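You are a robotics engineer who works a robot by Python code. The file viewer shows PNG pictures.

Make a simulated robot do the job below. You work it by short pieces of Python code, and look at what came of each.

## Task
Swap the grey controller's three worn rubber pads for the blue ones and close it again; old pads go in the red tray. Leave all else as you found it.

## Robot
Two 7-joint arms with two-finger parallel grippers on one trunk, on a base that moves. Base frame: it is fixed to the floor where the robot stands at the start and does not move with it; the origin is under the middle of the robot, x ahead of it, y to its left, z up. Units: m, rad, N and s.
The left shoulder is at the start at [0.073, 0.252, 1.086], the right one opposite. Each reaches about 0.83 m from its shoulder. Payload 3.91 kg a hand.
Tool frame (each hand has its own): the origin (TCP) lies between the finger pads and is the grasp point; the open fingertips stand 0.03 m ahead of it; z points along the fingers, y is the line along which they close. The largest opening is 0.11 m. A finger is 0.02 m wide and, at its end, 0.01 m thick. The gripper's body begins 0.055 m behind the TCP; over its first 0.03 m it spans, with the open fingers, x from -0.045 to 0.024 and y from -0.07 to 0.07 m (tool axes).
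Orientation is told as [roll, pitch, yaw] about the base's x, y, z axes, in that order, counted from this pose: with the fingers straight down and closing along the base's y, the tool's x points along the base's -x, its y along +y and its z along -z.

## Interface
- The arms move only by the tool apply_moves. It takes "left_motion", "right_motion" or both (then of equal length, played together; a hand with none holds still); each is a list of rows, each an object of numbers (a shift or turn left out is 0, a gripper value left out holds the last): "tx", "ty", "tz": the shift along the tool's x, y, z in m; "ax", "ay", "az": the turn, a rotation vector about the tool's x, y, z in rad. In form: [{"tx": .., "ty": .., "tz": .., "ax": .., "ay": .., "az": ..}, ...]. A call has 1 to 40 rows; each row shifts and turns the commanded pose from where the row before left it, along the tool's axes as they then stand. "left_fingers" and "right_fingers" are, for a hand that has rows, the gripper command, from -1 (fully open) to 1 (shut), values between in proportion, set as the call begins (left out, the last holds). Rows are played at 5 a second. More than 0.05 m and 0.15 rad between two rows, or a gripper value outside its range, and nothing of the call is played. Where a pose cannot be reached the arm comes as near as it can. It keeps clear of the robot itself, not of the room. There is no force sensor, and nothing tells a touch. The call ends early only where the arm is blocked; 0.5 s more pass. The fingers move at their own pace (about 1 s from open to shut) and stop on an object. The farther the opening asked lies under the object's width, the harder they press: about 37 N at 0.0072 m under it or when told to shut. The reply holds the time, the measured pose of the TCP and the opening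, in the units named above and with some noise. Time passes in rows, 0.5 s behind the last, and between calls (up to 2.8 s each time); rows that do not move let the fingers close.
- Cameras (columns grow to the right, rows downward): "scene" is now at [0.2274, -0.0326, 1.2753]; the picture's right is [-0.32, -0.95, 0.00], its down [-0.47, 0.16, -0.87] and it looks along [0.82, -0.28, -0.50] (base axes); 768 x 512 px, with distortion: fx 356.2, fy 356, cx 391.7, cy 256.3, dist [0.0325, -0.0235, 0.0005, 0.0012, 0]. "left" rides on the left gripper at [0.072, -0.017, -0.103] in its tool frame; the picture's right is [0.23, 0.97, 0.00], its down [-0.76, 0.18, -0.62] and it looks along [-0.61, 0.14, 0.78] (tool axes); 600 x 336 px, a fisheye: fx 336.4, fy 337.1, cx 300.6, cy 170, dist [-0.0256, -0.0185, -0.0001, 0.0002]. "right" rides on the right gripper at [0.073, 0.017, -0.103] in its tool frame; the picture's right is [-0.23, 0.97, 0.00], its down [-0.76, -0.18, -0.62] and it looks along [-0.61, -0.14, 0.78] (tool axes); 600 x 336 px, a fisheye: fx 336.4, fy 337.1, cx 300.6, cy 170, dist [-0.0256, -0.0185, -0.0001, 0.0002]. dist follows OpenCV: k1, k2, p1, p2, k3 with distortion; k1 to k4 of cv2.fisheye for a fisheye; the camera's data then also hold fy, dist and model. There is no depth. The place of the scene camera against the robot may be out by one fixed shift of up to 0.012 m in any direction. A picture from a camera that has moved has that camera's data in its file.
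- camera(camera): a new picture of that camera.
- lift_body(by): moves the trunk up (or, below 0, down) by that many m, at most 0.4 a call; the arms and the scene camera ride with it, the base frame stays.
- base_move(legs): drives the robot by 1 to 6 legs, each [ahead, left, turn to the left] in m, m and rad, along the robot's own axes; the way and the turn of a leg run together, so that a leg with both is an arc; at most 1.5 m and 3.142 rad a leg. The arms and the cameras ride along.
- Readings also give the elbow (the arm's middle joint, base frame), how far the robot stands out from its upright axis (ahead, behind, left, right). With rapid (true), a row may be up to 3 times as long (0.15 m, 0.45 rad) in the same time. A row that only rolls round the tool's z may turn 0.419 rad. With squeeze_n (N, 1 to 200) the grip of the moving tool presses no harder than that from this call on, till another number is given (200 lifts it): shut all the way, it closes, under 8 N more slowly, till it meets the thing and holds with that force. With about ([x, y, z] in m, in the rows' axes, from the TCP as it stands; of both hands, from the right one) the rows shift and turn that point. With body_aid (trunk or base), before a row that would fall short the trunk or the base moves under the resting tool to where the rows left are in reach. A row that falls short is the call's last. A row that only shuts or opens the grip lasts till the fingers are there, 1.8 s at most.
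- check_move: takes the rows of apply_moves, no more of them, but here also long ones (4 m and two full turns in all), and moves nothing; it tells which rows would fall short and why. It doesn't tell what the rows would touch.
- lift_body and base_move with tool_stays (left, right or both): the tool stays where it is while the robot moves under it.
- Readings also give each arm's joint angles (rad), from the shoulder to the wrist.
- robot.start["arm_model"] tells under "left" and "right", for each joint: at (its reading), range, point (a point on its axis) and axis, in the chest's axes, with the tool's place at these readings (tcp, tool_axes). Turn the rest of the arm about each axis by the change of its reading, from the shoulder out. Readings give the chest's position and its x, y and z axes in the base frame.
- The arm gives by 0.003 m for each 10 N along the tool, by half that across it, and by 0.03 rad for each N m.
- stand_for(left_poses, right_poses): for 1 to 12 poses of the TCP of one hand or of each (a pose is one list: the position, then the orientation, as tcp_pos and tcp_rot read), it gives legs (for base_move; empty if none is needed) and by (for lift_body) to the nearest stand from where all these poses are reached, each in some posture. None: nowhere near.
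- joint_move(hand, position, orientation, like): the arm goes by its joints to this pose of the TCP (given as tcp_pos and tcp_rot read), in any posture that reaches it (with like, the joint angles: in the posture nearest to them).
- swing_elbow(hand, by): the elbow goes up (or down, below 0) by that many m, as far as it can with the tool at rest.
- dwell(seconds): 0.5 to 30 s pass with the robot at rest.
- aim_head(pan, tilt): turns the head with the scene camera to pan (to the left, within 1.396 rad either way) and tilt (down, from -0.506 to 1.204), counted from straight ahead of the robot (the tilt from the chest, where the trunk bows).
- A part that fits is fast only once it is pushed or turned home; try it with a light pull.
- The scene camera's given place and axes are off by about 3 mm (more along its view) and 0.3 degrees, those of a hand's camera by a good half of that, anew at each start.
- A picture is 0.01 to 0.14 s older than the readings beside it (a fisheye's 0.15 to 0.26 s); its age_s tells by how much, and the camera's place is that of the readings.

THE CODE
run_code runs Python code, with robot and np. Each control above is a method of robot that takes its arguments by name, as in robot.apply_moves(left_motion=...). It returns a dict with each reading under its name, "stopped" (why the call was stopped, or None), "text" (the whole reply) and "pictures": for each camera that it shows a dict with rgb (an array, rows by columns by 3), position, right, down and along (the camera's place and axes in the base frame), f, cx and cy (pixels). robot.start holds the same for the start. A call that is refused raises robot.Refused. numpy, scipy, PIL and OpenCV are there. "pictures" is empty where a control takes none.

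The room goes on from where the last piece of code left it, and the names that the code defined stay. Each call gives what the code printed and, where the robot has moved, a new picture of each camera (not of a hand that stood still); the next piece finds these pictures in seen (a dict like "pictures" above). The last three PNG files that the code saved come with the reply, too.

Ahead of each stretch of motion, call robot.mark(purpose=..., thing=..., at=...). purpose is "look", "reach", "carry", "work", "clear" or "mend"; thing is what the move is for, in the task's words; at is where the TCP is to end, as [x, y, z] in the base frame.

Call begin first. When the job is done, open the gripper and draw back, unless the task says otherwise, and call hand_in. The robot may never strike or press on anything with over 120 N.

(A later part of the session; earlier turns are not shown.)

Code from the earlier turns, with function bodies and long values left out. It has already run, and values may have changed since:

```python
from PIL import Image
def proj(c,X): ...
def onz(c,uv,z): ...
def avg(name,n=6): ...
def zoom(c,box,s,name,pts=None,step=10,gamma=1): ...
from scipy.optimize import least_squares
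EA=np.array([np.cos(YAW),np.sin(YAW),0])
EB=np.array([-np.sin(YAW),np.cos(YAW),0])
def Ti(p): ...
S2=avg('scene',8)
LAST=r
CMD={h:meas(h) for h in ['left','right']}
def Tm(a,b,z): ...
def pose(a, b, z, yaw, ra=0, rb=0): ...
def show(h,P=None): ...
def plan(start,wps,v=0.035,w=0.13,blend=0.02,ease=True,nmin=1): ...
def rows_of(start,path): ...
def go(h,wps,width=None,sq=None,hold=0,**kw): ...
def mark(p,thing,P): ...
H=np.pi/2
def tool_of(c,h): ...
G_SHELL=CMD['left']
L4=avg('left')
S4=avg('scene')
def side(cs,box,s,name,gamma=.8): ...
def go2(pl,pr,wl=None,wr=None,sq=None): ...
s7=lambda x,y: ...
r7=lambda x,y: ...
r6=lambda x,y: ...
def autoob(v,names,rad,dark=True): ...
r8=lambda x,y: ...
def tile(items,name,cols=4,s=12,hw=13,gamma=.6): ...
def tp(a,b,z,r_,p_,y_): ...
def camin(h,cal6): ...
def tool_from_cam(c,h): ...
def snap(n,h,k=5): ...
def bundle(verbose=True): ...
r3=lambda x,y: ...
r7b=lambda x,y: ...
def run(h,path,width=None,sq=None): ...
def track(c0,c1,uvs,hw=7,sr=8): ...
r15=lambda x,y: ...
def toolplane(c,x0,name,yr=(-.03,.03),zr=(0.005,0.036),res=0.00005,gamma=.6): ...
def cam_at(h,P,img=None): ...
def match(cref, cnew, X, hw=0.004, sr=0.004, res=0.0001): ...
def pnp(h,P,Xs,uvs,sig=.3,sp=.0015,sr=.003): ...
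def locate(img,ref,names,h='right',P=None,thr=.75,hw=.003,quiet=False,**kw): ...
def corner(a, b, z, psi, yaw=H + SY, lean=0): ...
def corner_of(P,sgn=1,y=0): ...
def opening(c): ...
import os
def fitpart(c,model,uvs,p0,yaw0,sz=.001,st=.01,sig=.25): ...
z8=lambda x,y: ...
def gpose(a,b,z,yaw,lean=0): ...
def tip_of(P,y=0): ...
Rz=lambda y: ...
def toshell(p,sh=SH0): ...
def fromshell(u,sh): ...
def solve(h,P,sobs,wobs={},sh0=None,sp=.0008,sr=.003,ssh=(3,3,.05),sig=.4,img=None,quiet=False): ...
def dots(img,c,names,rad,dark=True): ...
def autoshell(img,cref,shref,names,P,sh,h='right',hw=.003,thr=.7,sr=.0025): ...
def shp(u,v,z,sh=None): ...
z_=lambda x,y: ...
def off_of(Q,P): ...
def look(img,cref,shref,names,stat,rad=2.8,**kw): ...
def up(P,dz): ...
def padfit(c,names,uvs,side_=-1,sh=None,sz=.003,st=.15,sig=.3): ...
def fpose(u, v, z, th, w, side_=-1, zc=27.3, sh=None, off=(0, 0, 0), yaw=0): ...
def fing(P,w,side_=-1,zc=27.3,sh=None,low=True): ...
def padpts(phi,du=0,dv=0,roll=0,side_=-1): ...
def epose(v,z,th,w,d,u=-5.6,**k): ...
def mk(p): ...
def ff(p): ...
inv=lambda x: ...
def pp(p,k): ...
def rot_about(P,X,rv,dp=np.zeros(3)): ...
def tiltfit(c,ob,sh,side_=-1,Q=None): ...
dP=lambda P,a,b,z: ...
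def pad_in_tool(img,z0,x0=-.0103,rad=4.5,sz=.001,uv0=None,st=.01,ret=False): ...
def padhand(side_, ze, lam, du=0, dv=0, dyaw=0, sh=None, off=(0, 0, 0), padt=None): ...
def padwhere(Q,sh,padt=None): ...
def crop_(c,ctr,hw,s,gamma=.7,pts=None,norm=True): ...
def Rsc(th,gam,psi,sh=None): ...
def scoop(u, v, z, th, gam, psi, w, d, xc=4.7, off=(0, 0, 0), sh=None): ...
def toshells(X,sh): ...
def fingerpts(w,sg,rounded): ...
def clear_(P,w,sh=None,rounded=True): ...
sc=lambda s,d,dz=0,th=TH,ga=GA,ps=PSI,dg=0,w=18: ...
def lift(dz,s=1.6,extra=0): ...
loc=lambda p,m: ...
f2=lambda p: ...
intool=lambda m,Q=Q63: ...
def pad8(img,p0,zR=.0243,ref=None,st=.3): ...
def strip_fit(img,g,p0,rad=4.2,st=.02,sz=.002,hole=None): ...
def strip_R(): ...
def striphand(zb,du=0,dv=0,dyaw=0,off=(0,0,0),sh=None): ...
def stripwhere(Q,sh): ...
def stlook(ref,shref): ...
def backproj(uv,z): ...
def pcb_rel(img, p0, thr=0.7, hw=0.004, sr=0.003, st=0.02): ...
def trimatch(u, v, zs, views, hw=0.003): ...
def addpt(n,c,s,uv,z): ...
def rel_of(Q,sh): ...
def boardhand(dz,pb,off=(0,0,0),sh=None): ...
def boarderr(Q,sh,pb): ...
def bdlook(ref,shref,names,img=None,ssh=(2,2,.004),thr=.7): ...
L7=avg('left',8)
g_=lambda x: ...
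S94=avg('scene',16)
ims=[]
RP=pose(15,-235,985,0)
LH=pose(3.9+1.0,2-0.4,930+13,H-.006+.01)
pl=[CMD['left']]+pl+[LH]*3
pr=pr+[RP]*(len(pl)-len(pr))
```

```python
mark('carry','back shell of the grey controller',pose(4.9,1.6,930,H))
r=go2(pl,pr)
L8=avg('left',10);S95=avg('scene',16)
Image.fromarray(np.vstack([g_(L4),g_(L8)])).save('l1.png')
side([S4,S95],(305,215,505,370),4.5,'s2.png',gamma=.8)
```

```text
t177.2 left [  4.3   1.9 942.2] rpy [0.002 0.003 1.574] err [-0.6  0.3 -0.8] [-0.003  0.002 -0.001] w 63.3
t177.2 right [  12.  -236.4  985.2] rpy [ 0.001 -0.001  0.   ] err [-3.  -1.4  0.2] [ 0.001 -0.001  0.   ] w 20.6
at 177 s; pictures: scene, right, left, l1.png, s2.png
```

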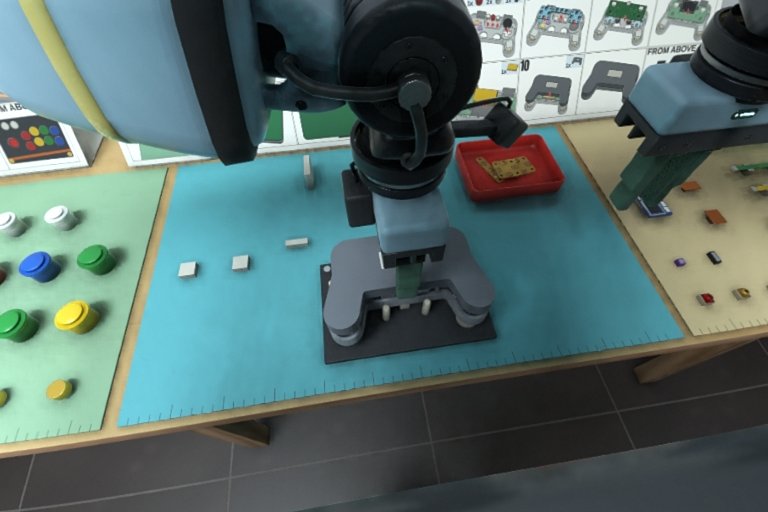

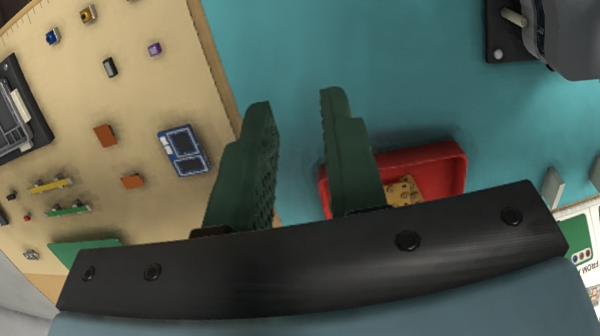

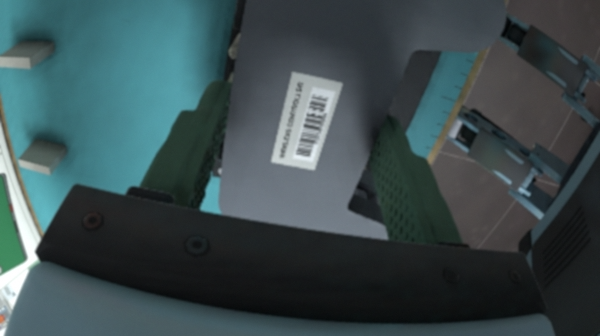

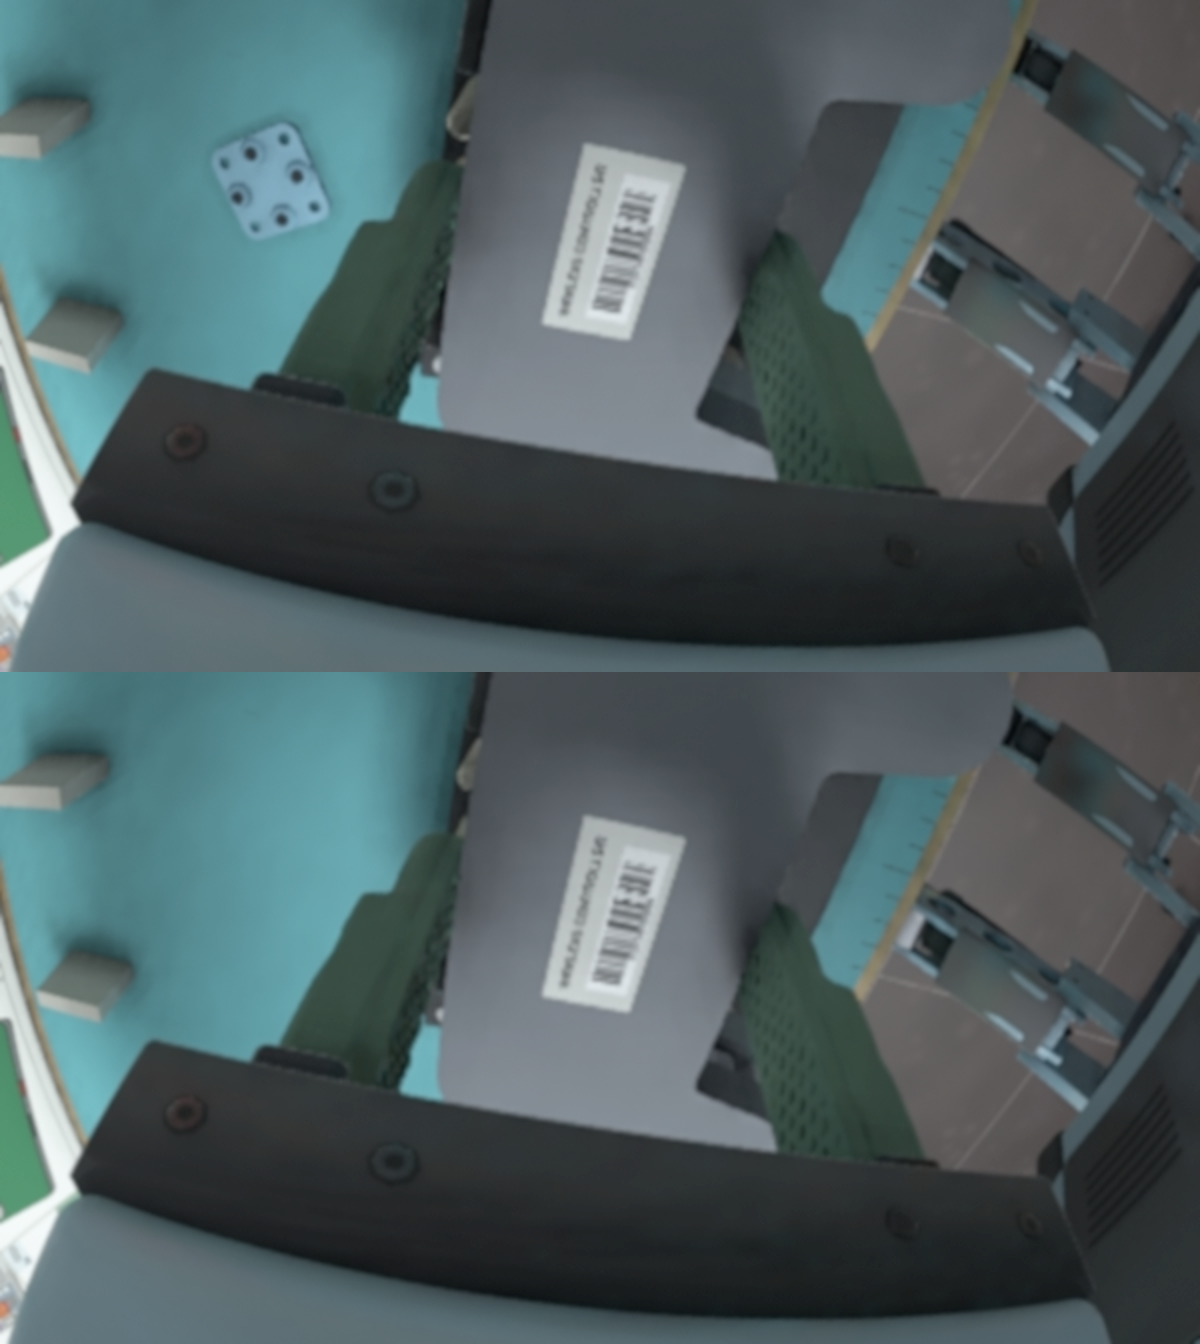

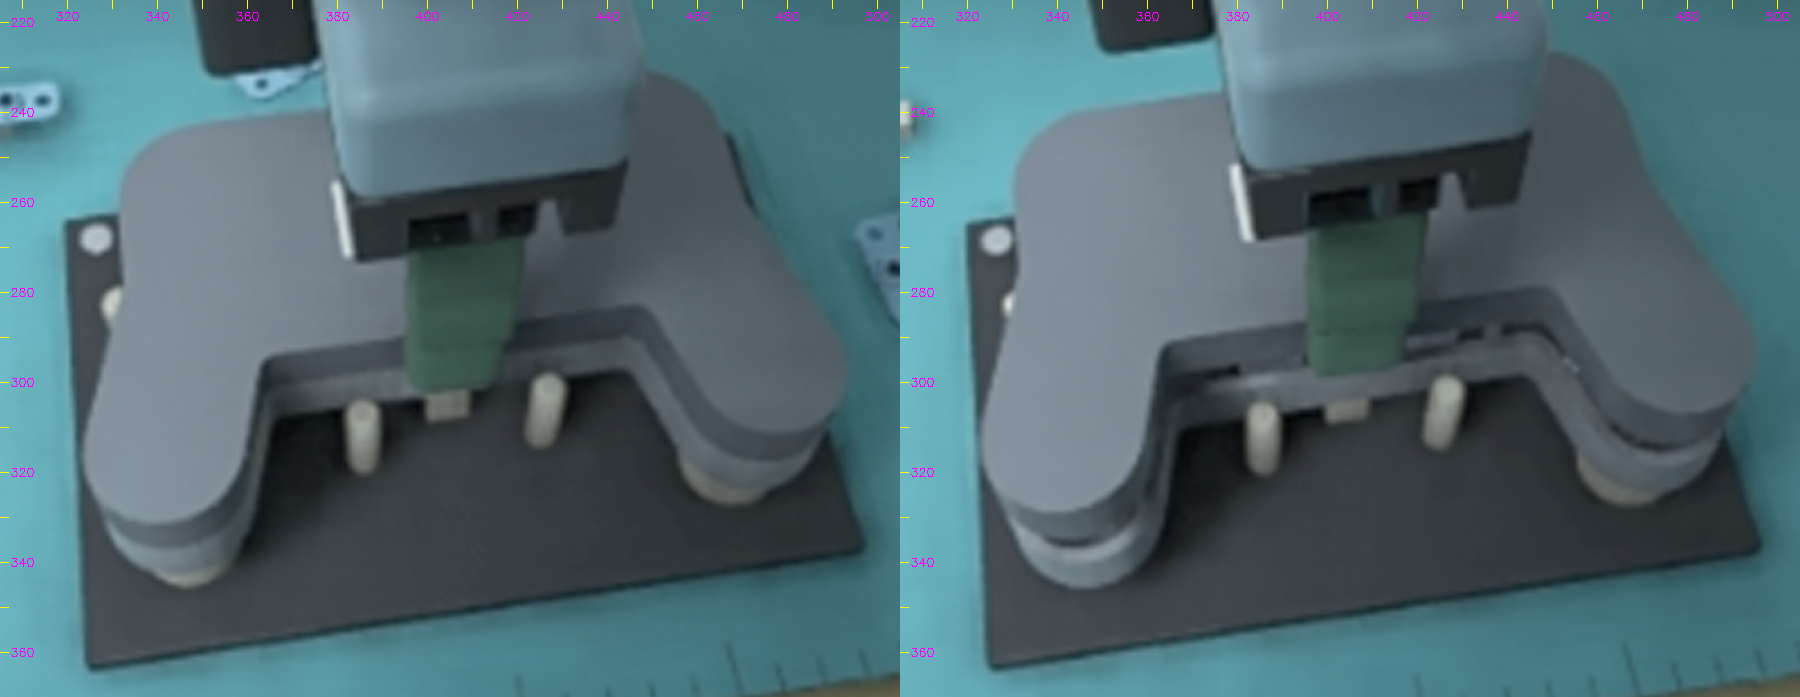

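```python
from scipy.ndimage import map_coordinates, gaussian_filter
def gray(c): return gaussian_filter(c['rgb'].astype(float),(0.5,0.5,0))
def edge_at(G,p,n,rng=2.0):
    s=np.arange(-rng-1,rng+1.01,.1);tn=np.array([-n[1],n[0]])
    prof=np.mean([[map_coordinates(G[...,k],[p[1]+s*n[1]+o*tn[1],p[0]+s*n[0]+o*tn[0]],order=3,prefilter=False) for k in range(3)] for o in (-1,0,1)],0)
    d=np.linalg.norm(np.gradient(prof,axis=1),axis=0)*10;d[:10]=0;d[-10:]=0;i=d.argmax()
    w=np.clip(d-.7*d[i],0,None)*(np.abs(s-s[i])<1);return p+n*(w@s/w.sum()),d[i]
def contour(c,poly,step=2.,rng=2.):
    from scipy.interpolate import splprep,splev
    poly=np.array(poly,float);tck,u=splprep(poly.T,s=0,k=min(2,len(poly)-1));L=np.linalg.norm(np.diff(poly,axis=0),axis=1).sum()
    us=np.linspace(0,1,int(L/step)+1);P_=np.array(splev(us,tck)).T;T_=np.array(splev(us,tck,der=1)).T;T_/=np.linalg.norm(T_,axis=1)[:,None];N_=np.c_[-T_[:,1],T_[:,0]]
    G=gray(c);return [(edge_at(G,p,n,rng)[0],n) for p,n in zip(P_,N_)]
STATIC=[[(320,272),(322,310),(324,358)],[(330,362.5),(410,350.5),(492,337.5)],[(494,330),(488,314)],[(321,264),(329,263)]]
FRONT=[[(330.5,333),(334,339.5),(339,343)],[(354,341),(358.5,333),(361.5,320),(363,312)],[(369,308),(379,307)],[(434,299),(443,297.5)],[(447,301),(451,308),(455,314)],[(478,323),(483,319),(486,314)]]
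BACK=[[(333,254),(338,247),(346,244),(370,241)],[(450,232.5),(458,236),(464,244),(468,254)],[(472,261),(482,277),(491,292)],[(331.5,290),(327,307),(324.5,318)],[(328,327),(334,331.5),(341,332.5),(350,329),(357,320)],[(366,296),(392,292.3)],[(424,287.8),(445,285)],[(451,290),(461,305),(470,311.5),(480,312),(489,307)]]
REFS=S2
cs={k:[x for pl_ in v for x in contour(REFS,pl_)] for k,v in dict(static=STATIC,front=FRONT,back=BACK).items()}
zoom(REFS,(305,215,505,370),7,'s1.png',gamma=.8,pts=[p for v in cs.values() for p,n in v])
```

```text
at 177 s; pictures: s1.png
```

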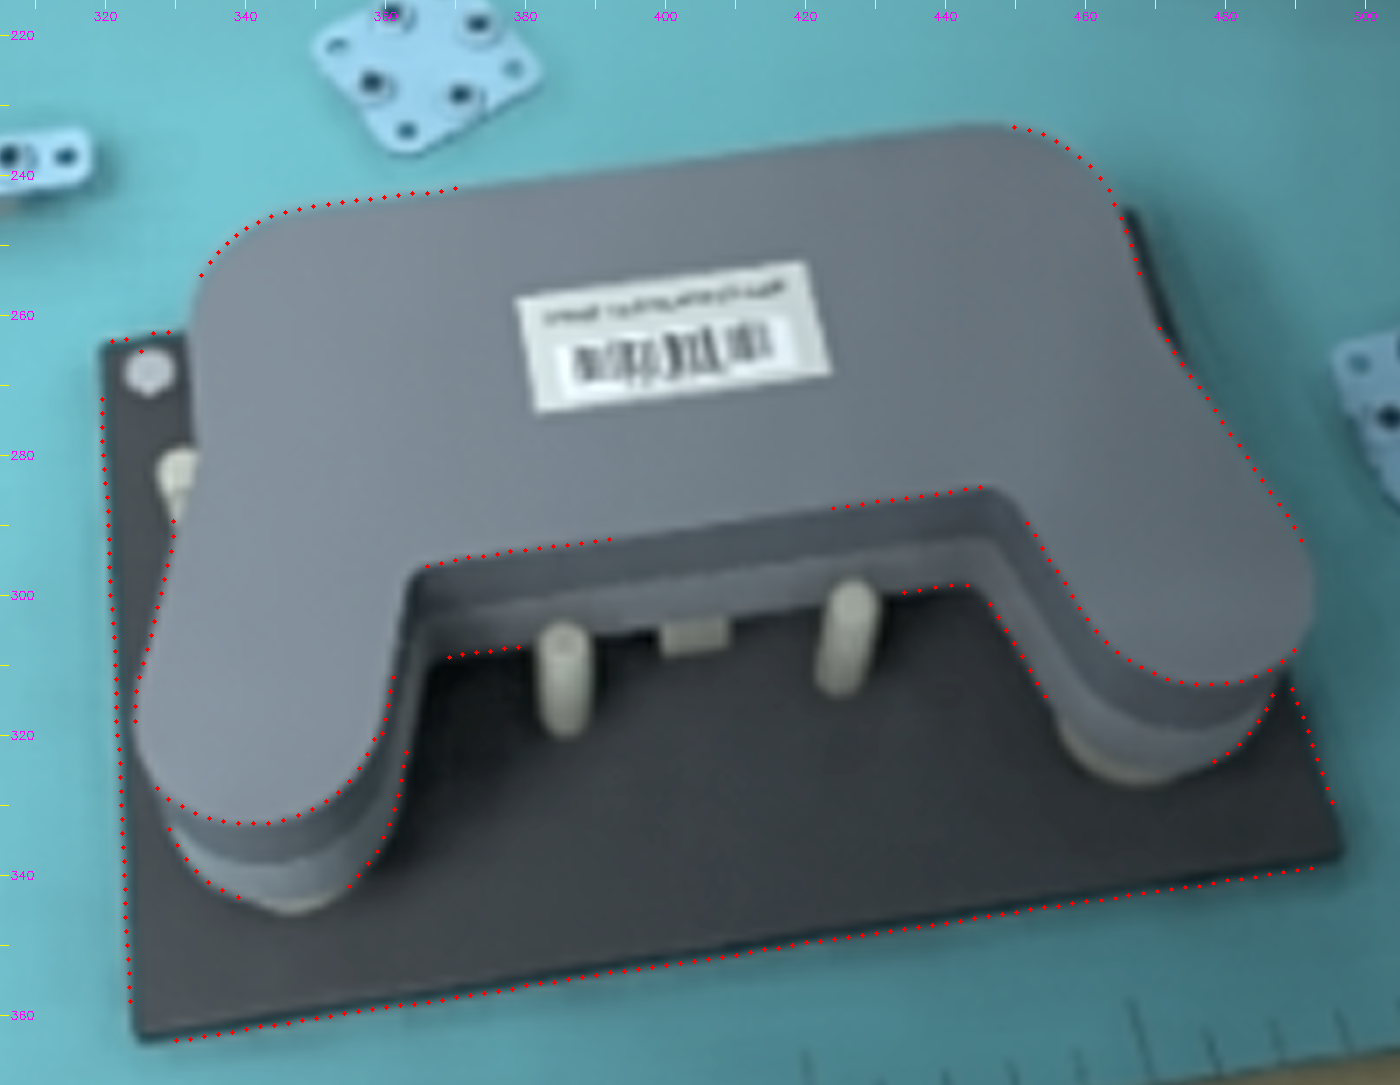

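```python
ZS=dict(static=.857,front=.8775,back=.910)
XS={k:np.array([onz(REFS,p,ZS[k]) for p,n in v]) for k,v in cs.items()};NS={k:np.array([n for p,n in v]) for k,v in cs.items()}
CEN=Tm(4.4,1,0)
def fit_outline(img,k,dz,shift=np.zeros(2),q0=(0,0,0),free_z=False,rngs=(2.5,1.5,1.2),out=False):
    G=gray(img);q=np.r_[np.array(q0,float),0]
    def pr(q):
        X=XS[k]-CEN;X=X@Rz(q[2]).T+CEN+(EA*q[0]+EB*q[1]+np.array([0,0,dz+q[3]]))/1000;return proj(REFS,X)+shift
    for rng in rngs:
        p=pr(q);E=[edge_at(G,a,n,rng) for a,n in zip(p,NS[k])];e=np.array([x[0] for x in E]);w=np.clip(np.array([x[1] for x in E])/15,0,1)
        if k=='static':
            s=least_squares(lambda t_:((p+t_-e)*NS[k]).sum(1)*w/.15,np.zeros(2),loss='soft_l1');shift=shift+s.x;continue
        s=least_squares(lambda q:np.r_[((pr(q)-e)*NS[k]).sum(1)*w/.15,q[3]/(3 if free_z else .001)],q,x_scale=[1,1,.01,1],loss='cauchy');q=s.x
    if k=='static': return shift
    print(k,q.round(3),'mad px %.2f'%(np.median(np.abs(s.fun))*.15));return q
def both(img,dz,qf=(0,0,0),qb=(0,0,0)):
    sft=fit_outline(img,'static',0);print('static',sft.round(2))
    f=fit_outline(img,'front',0,sft,qf);b=fit_outline(img,'back',dz,sft,qb);bz=fit_outline(img,'back',dz,sft,b[:3],True)
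    print('back - front',(b-f)[:3].round(3));return f,b,bz
for n,dz in (('S3',0),('S4',0),('S95',13)): print(n);f_,b_,bz=both(globals()[n],dz)
```

```text
S3
static [ 0.1  -0.04]
front [-0.01   0.074  0.001 -0.   ] mad px 0.05
back [-0.07   0.088  0.    -0.   ] mad px 0.06
back [ 0.158  0.025  0.    -0.436] mad px 0.03
back - front [-0.061  0.014 -0.001]
S4
static [0.   0.01]
front [ 1.9   -0.882 -0.005  0.   ] mad px 0.14
back [ 2.479 -1.239 -0.009  0.   ] mad px 0.24
back [0.308 0.186 0.001 3.496] mad px 0.06
back - front [ 0.579 -0.356 -0.004]
S95
static [0.19 0.02]
front [-0.363  0.655  0.019 -0.   ] mad px 0.16
back [-0.548  1.361  0.016 -0.   ] mad px 0.11
back [ 0.713  0.462  0.013 -2.439] mad px 0.08
back - front [-0.186  0.707 -0.003]
at 177 s; pictures: none, as the robot has not moved
```

```python
import inspect
print(CMD['left'])
S96=avg('scene',16)
print(both(S96,13))
```

```text
(array([ 0.5951, -0.2667,  0.943 ]), array([[-0.2455, -0.9694,  0.    ],
       [-0.9694,  0.2455,  0.    ],
       [ 0.    ,  0.    , -1.    ]]))
static [0.19 0.02]
front [-0.369  0.664  0.019 -0.   ] mad px 0.15
back [-0.547  1.359  0.016 -0.   ] mad px 0.11
back [ 0.717  0.461  0.013 -2.446] mad px 0.08
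back - front [-0.178  0.696 -0.003]
(array([-0.3687,  0.6636,  0.019 , -0.    ]), array([-0.5466,  1.3594,  0.0156, -0.    ]), array([ 0.717 ,  0.4608,  0.013 , -2.4465]))
at 177 s; pictures: none, as the robot has not moved
```

```python
LH2=pose(4.4,1.6,936.5,H+0.007)
mark('carry','back shell',pose(4.4,1.6,931,H+0.007))
r=go('left',[LH2],hold=3)
S97=avg('scene',16);L97=avg('left',6)
print(both(S97,5,qf=(-.36,.66,.019),qb=(0,.6,.016)))
```

```text
t178.1 left [  3.1   0.8 934.7] rpy [0.002 0.003 1.574] err [-1.3 -0.8 -1.8] [-0.003  0.002 -0.004] w 63.3
static [ 0.14 -0.01]
front [-0.38   0.444  0.018 -0.   ] mad px 0.14
back [-0.644  0.534  0.012 -0.   ] mad px 0.08
back [-0.494  0.493  0.012 -0.275] mad px 0.07
back - front [-0.264  0.09  -0.006]
(array([-0.38  ,  0.444 ,  0.0182, -0.    ]), array([-0.6439,  0.5336,  0.0117, -0.    ]), array([-0.494 ,  0.4928,  0.0116, -0.2754]))
at 178 s; pictures: scene, left
```

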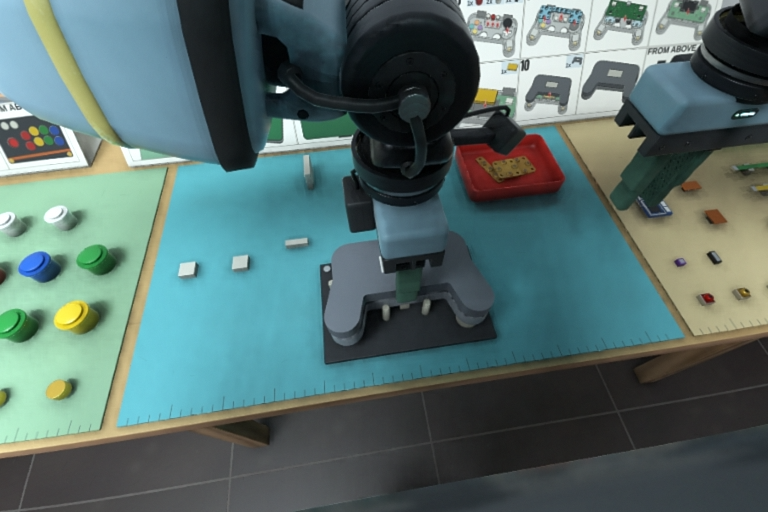

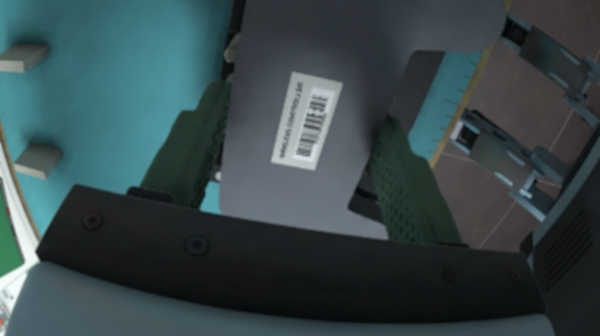

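```python
LH3=pose(4.5,1.6,932.0,H+0.011)
mark('carry','back shell',LH3)
r=go('left',[up(LH3,2.5),LH3],hold=3)
S98=avg('scene',16);L98=avg('left',6)
print(both(S98,1.5,qf=(-.36,.5,.019),qb=(-.4,.5,.016)))
zoom(S98,(300,220,520,380),6,'z1.png',gamma=.7)
zoom(S2,(300,220,520,380),6,'z2.png',gamma=.7)
```

```text
t179.0 left [  3.3   2.5 932.1] rpy [0.002 0.004 1.581] err [-1.2  0.9  0.1] [-0.004  0.002 -0.001] w 63.3
static [0.19 0.05]
front [-0.413  0.676  0.012 -0.   ] mad px 0.11
back [-0.808  0.812  0.022 -0.   ] mad px 0.11
back [-0.341  0.634  0.022 -0.89 ] mad px 0.07
back - front [-0.395  0.136  0.011]
(array([-0.4131,  0.676 ,  0.0116, -0.    ]), array([-0.8082,  0.8121,  0.0222, -0.    ]), array([-0.3405,  0.6342,  0.0216, -0.8901]))
at 179 s; pictures: scene, left, z1.png, z2.png
```

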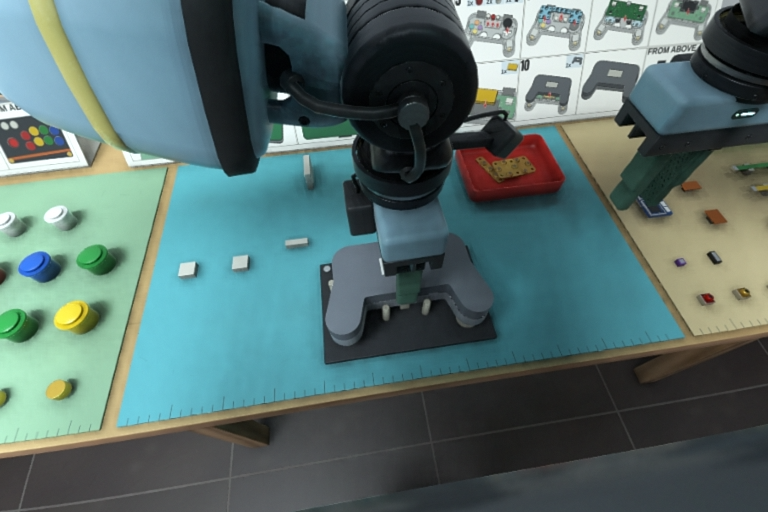

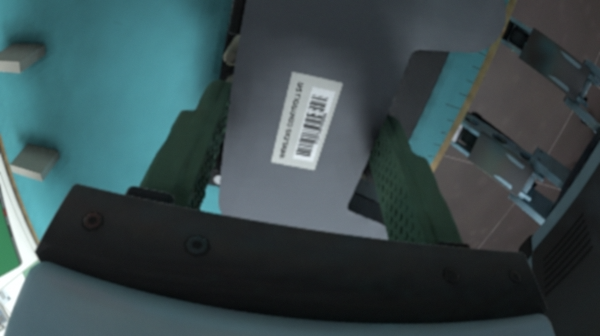

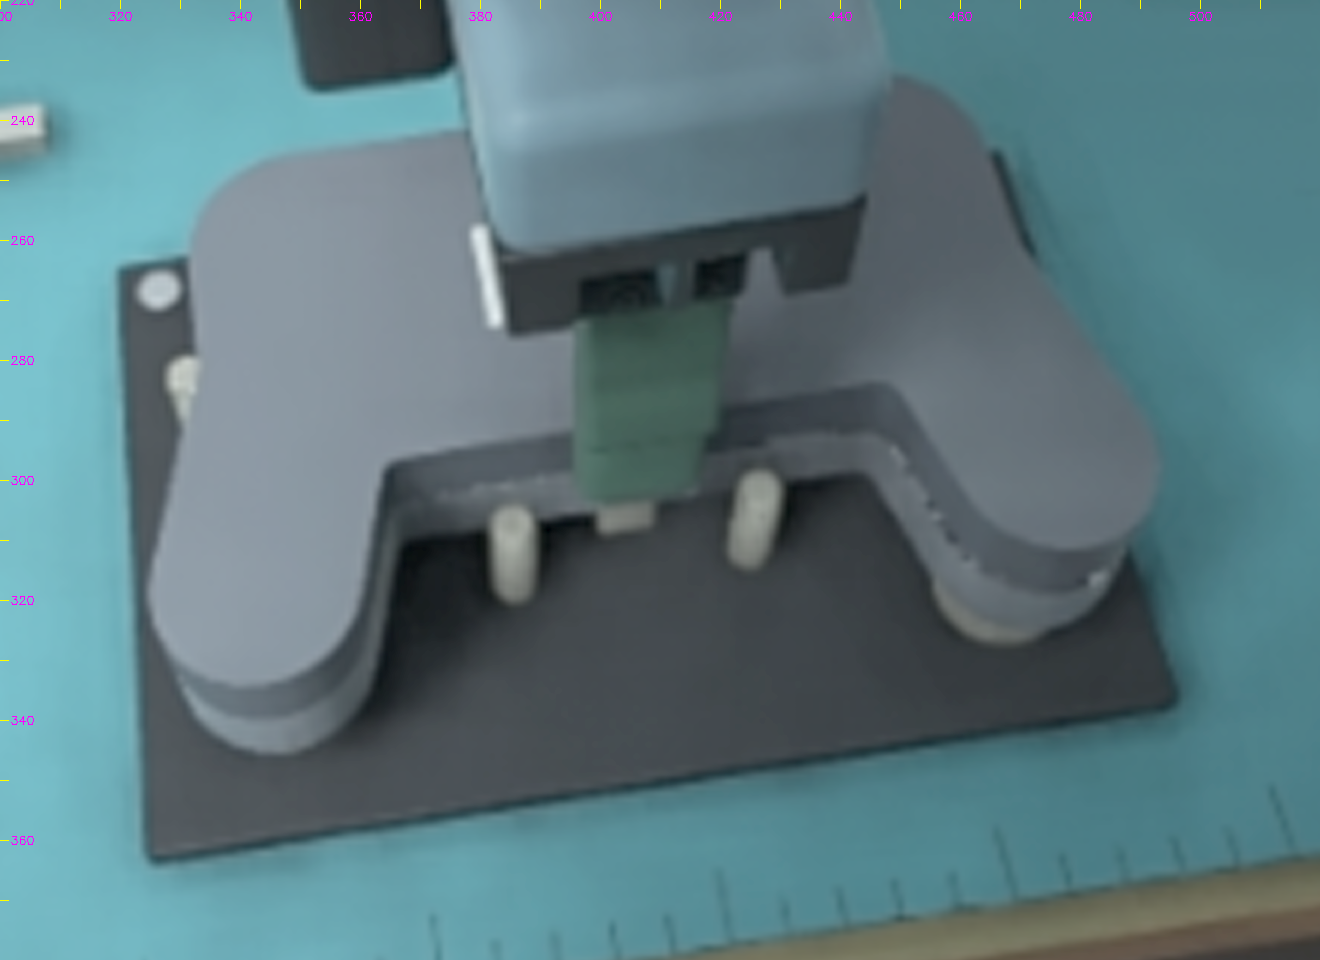

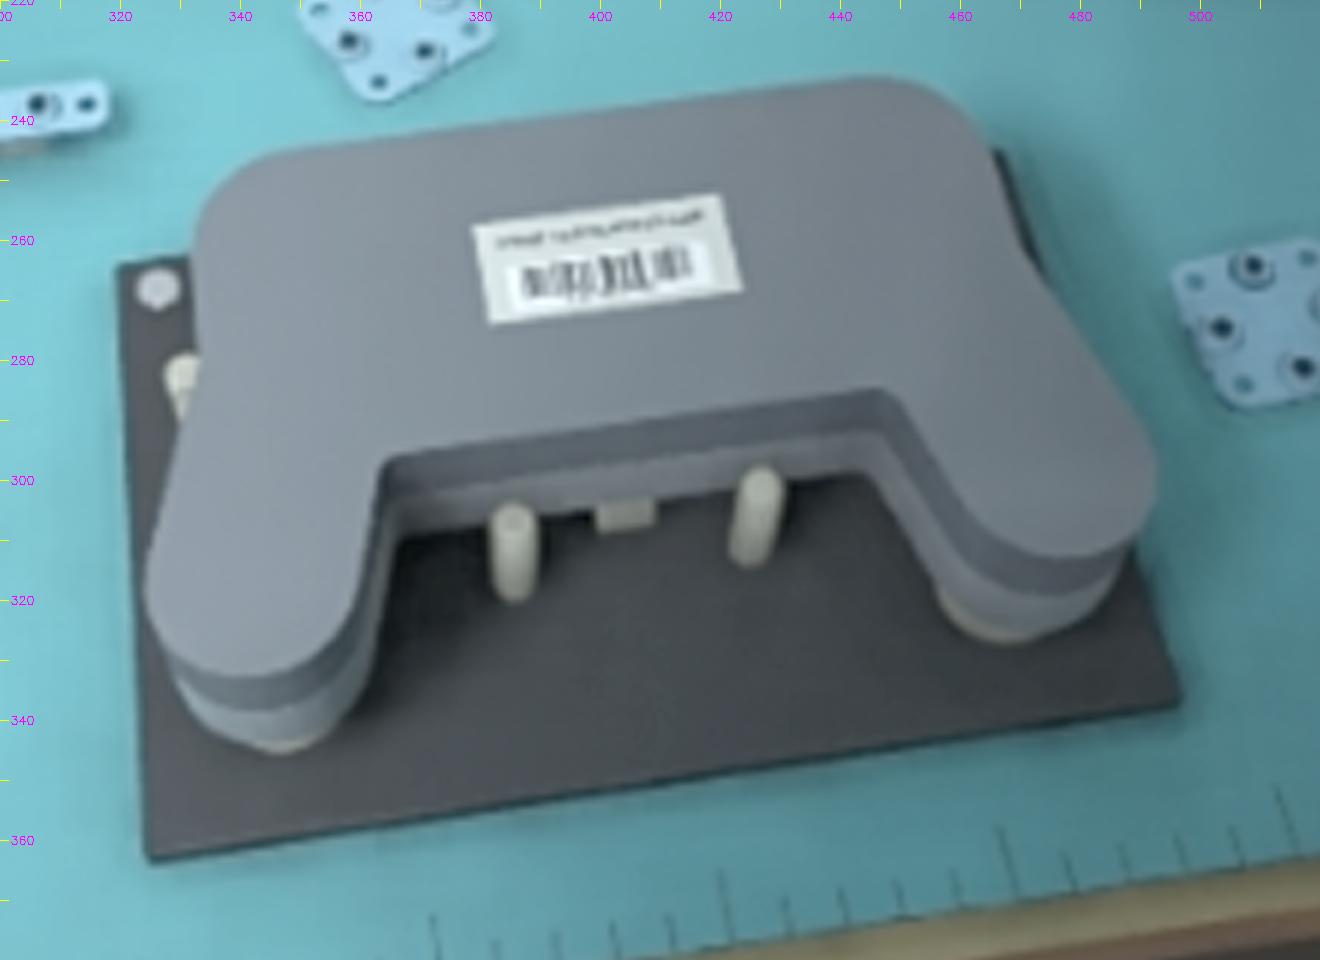

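```python
LP=up(LH3,-9.5)
mark('work','back shell',up(LH3,-1.5))
r=run('left',[up(LH3,-2),up(LH3,-4),up(LH3,-6),up(LH3,-8),LP,LP,LP])
S99=avg('scene',16);L99=avg('left',6)
print(both(S99,0,qf=(-.36,.5,.019),qb=(-.4,.5,.016)))
zoom(S99,(300,220,520,380),6,'z1.png',gamma=.7)
```

```text
t180.5 left [  3.7   1.6 928.8] rpy [-0.003  0.001  1.583] err [-0.8 -0.   6.3] [-0.001 -0.003  0.001] w 63.3
static [ 0.39 -0.51]
front [-0.272  0.341  0.017 -0.   ] mad px 0.24
back [-0.959  1.366  0.024 -0.   ] mad px 0.17
back [ 0.581  0.34   0.019 -2.7  ] mad px 0.06
back - front [-0.686  1.025  0.007]
(array([-0.2724,  0.3411,  0.0172, -0.    ]), array([-0.9587,  1.3665,  0.0244, -0.    ]), array([ 0.5814,  0.3396,  0.0188, -2.7001]))
at 181 s; pictures: scene, z1.png
```

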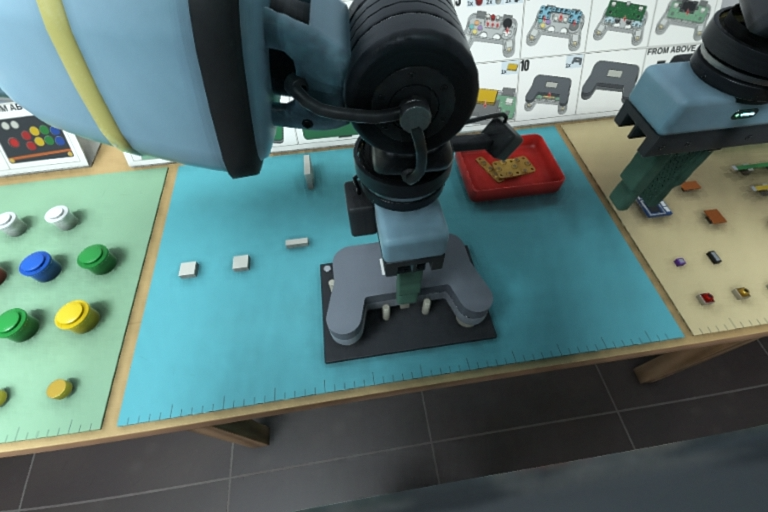

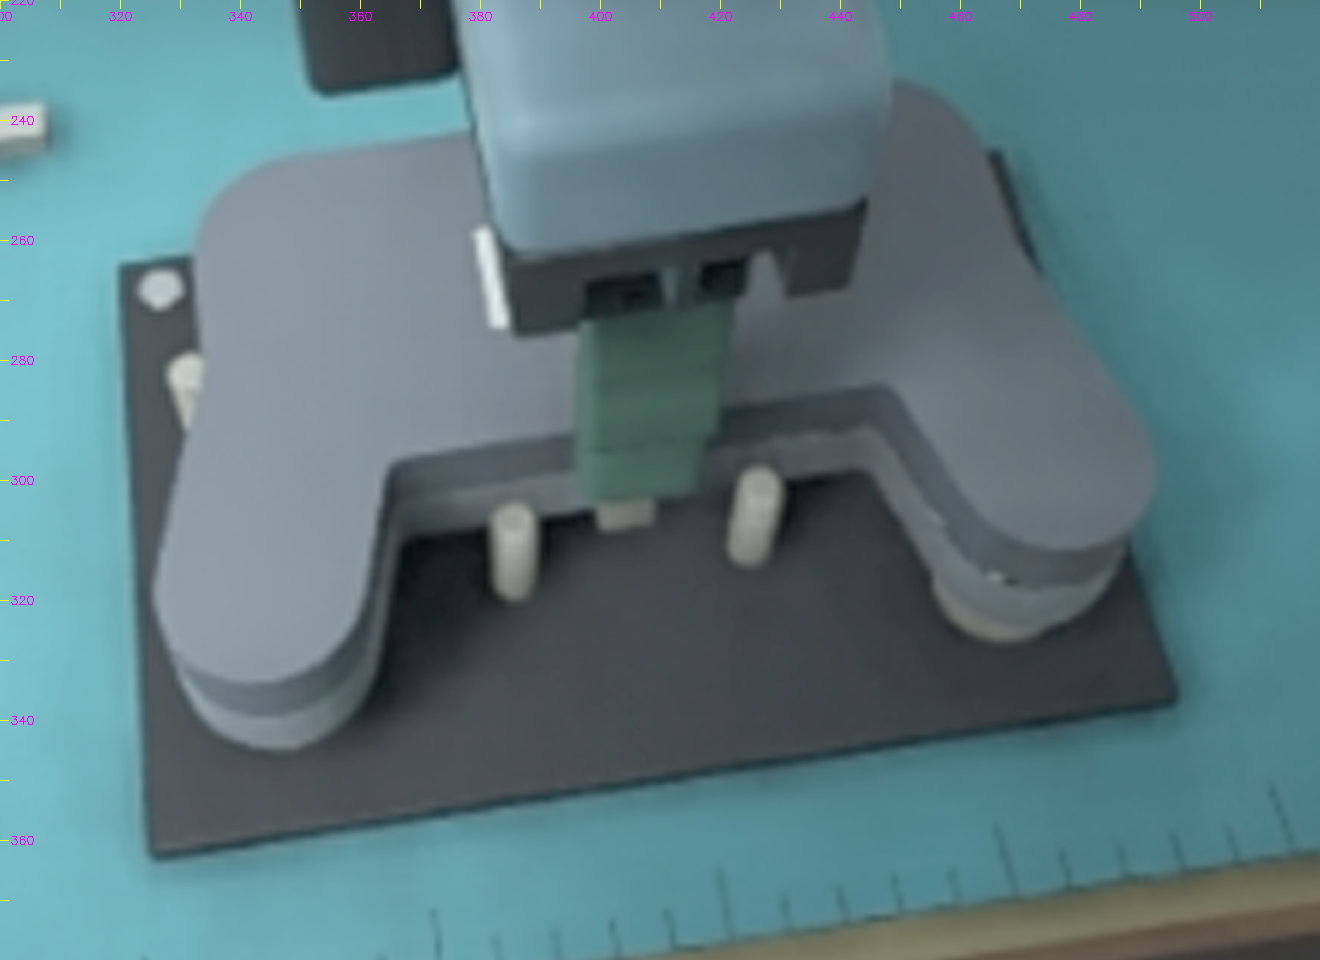

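```python
def z2(c,box,s,g=.6):
    zoom(c,box,s,'tmp.png',gamma=g);return np.array(Image.open('tmp.png'))
a=np.hstack([z2(c,(195,0,265,215),5,.5) for c in (L4,L98,L99)])
Image.fromarray(a).save('z1.png')
a=np.vstack([np.hstack([z2(c,(420,275,500,335),9,.7),z2(c,(320,290,400,350),9,.7)]) for c in (S2,S98,S99)])
Image.fromarray(a).save('z2.png')
print(S2['position'],S98['position'],S99['position'],S2['along'],S99['along'])
```

```text
[ 0.412 -0.184  1.232] [ 0.4116 -0.1839  1.2339] [ 0.4107 -0.1834  1.2341] [ 0.4967 -0.2154 -0.8408] [ 0.4972 -0.2157 -0.8404]
at 181 s; pictures: z1.png, tmp.png, z2.png
```

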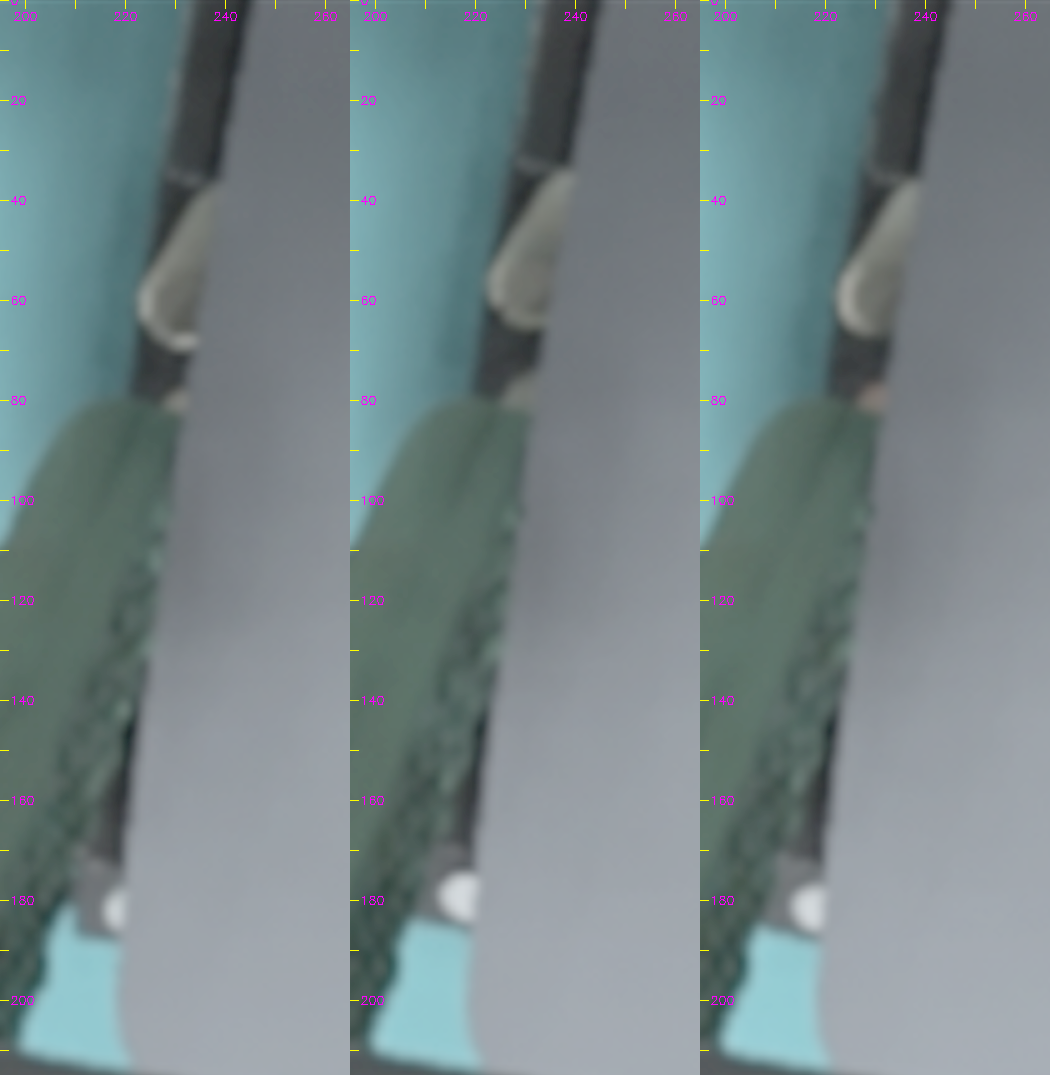

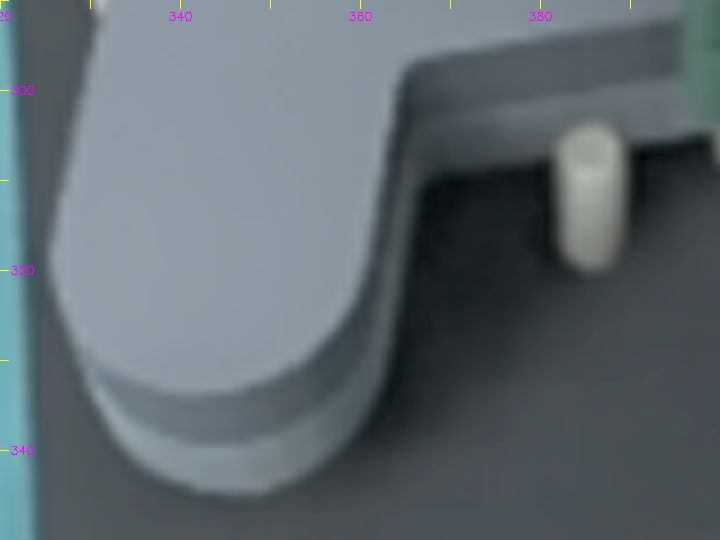

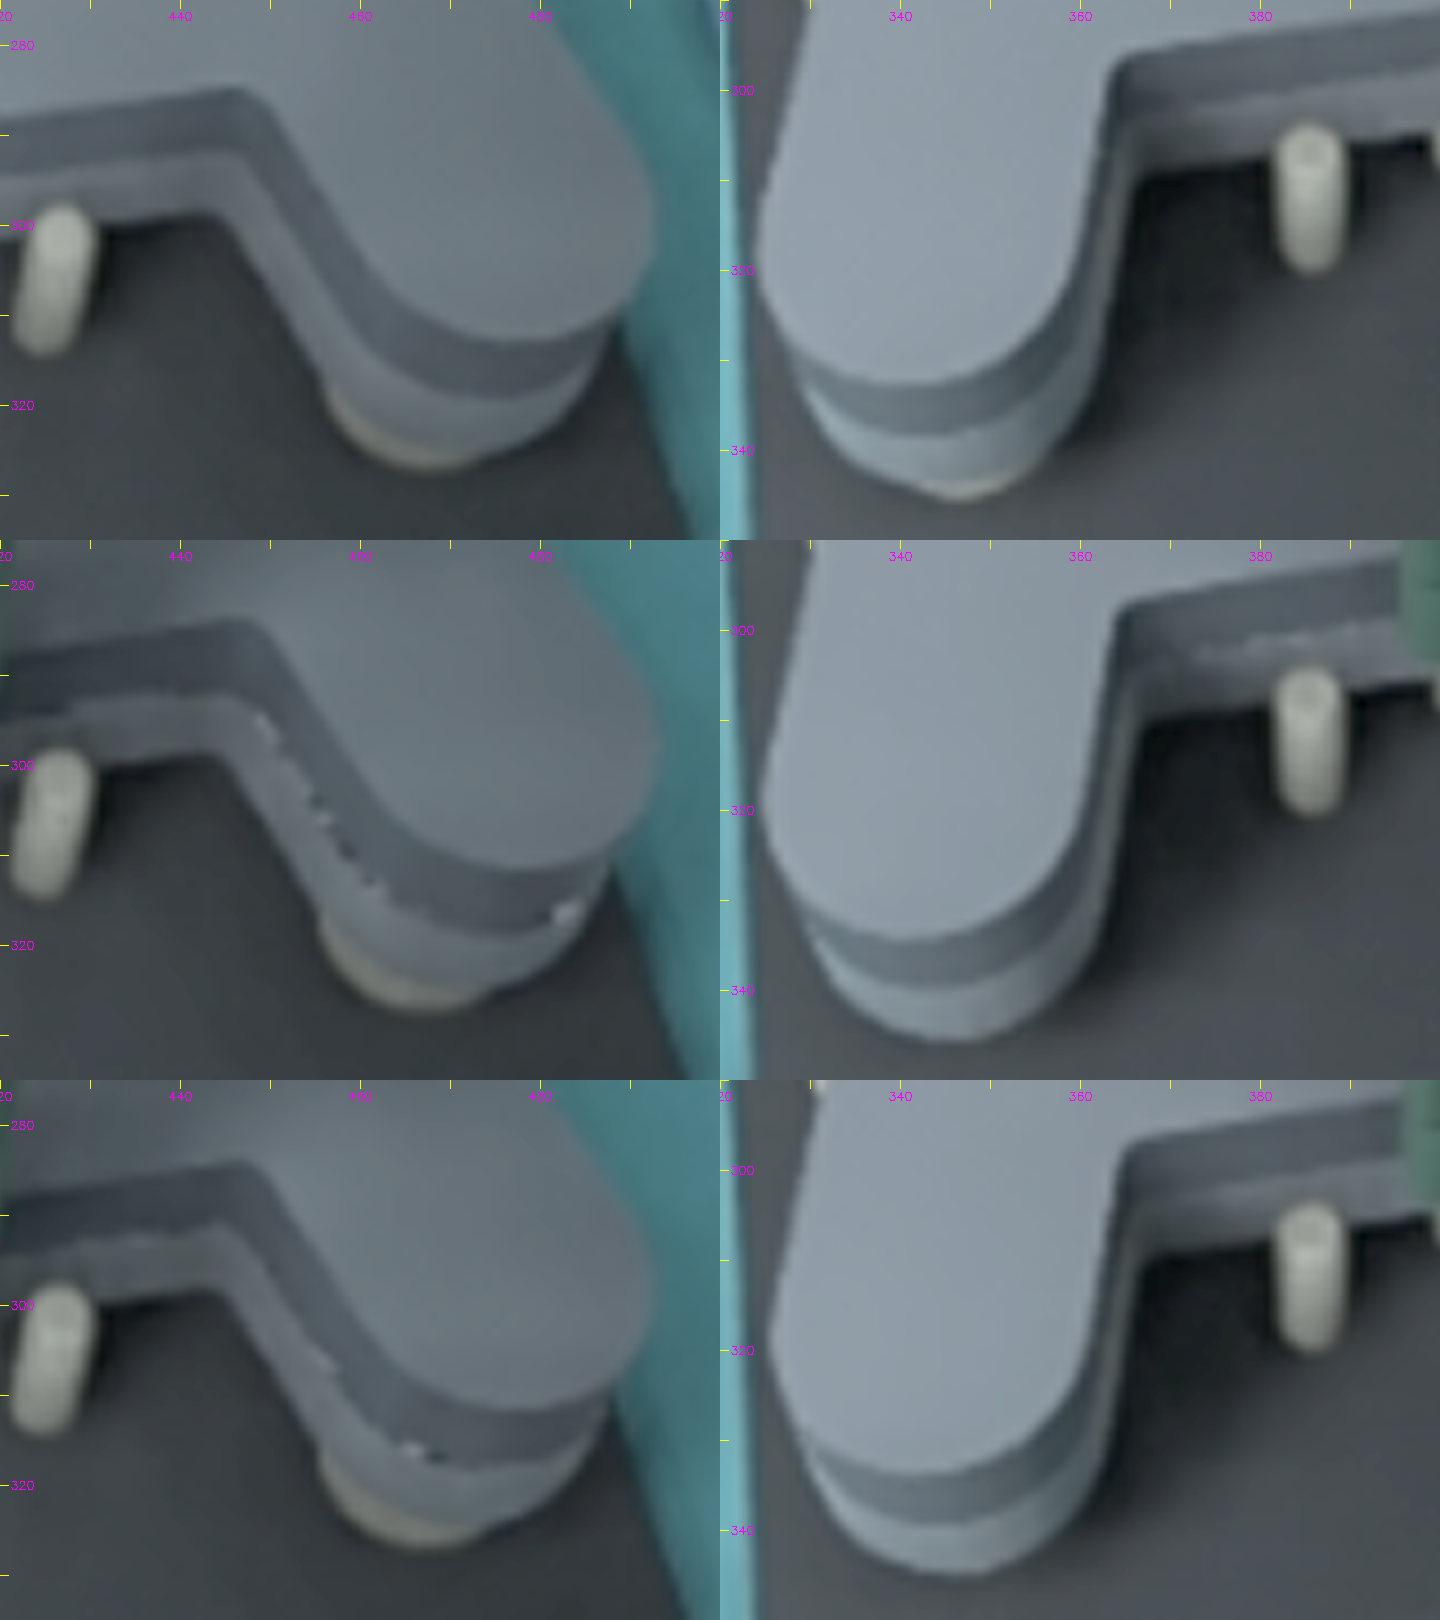

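```python
mark('work','back shell',up(LH3,-3))
r=run('left',[up(LH3,-11.5),up(LH3,-13.5),up(LH3,-13.5),up(LH3,-13.5)])
S100=avg('scene',16)
mark('work','back shell',up(LH3,3))
r=run('left',[up(LH3,-10),up(LH3,-6),up(LH3,-2.5),up(LH3,0),up(LH3,1.5),up(LH3,3),up(LH3,3),up(LH3,3)])
S101=avg('scene',16);L101=avg('left',6)
print(both(S100,0,qf=(-.36,.5,.019),qb=(-.4,.5,.016)))
print(both(S101,4,qf=(-.36,.5,.019),qb=(-.4,.5,.016)))
a=np.vstack([np.hstack([z2(c,(420,275,500,335),9,.7),z2(c,(320,290,400,350),9,.7)]) for c in (S2,S100,S101)])
Image.fromarray(a).save('z2.png')
```

```text
t181.4 left [  3.6   1.7 928.6] rpy [-0.004  0.005  1.581] err [-0.9  0.1 10.1] [-0.005 -0.004 -0.001] w 63.3
t183.1 left [  4.3   1.4 933.4] rpy [-0.002  0.004  1.581] err [-0.2 -0.2 -1.6] [-0.004 -0.002 -0.001] w 63.3
static [ 0.54 -0.65]
front [-0.423  0.308  0.017 -0.   ] mad px 0.31
back [-1.021  1.419  0.025 -0.   ] mad px 0.17
back [ 0.686  0.291  0.019 -2.939] mad px 0.07
back - front [-0.598  1.111  0.008]
(array([-0.423 ,  0.3077,  0.0171, -0.    ]), array([-1.0208,  1.4187,  0.0252, -0.    ]), array([ 0.6858,  0.2911,  0.0186, -2.9392]))
static [0.19 0.19]
front [ 1.692 -1.007  0.005  0.   ] mad px 0.14
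back [-0.208  0.133  0.018 -0.   ] mad px 0.10
back [ 0.151  0.019  0.018 -0.629] mad px 0.05
back - front [-1.9    1.14   0.014]
(array([ 1.6916, -1.007 ,  0.0047,  0.    ]), array([-0.2081,  0.1329,  0.0183, -0.    ]), array([ 0.1509,  0.0192,  0.0178, -0.6286]))
at 183 s; pictures: scene, left, tmp.png, z2.png
```

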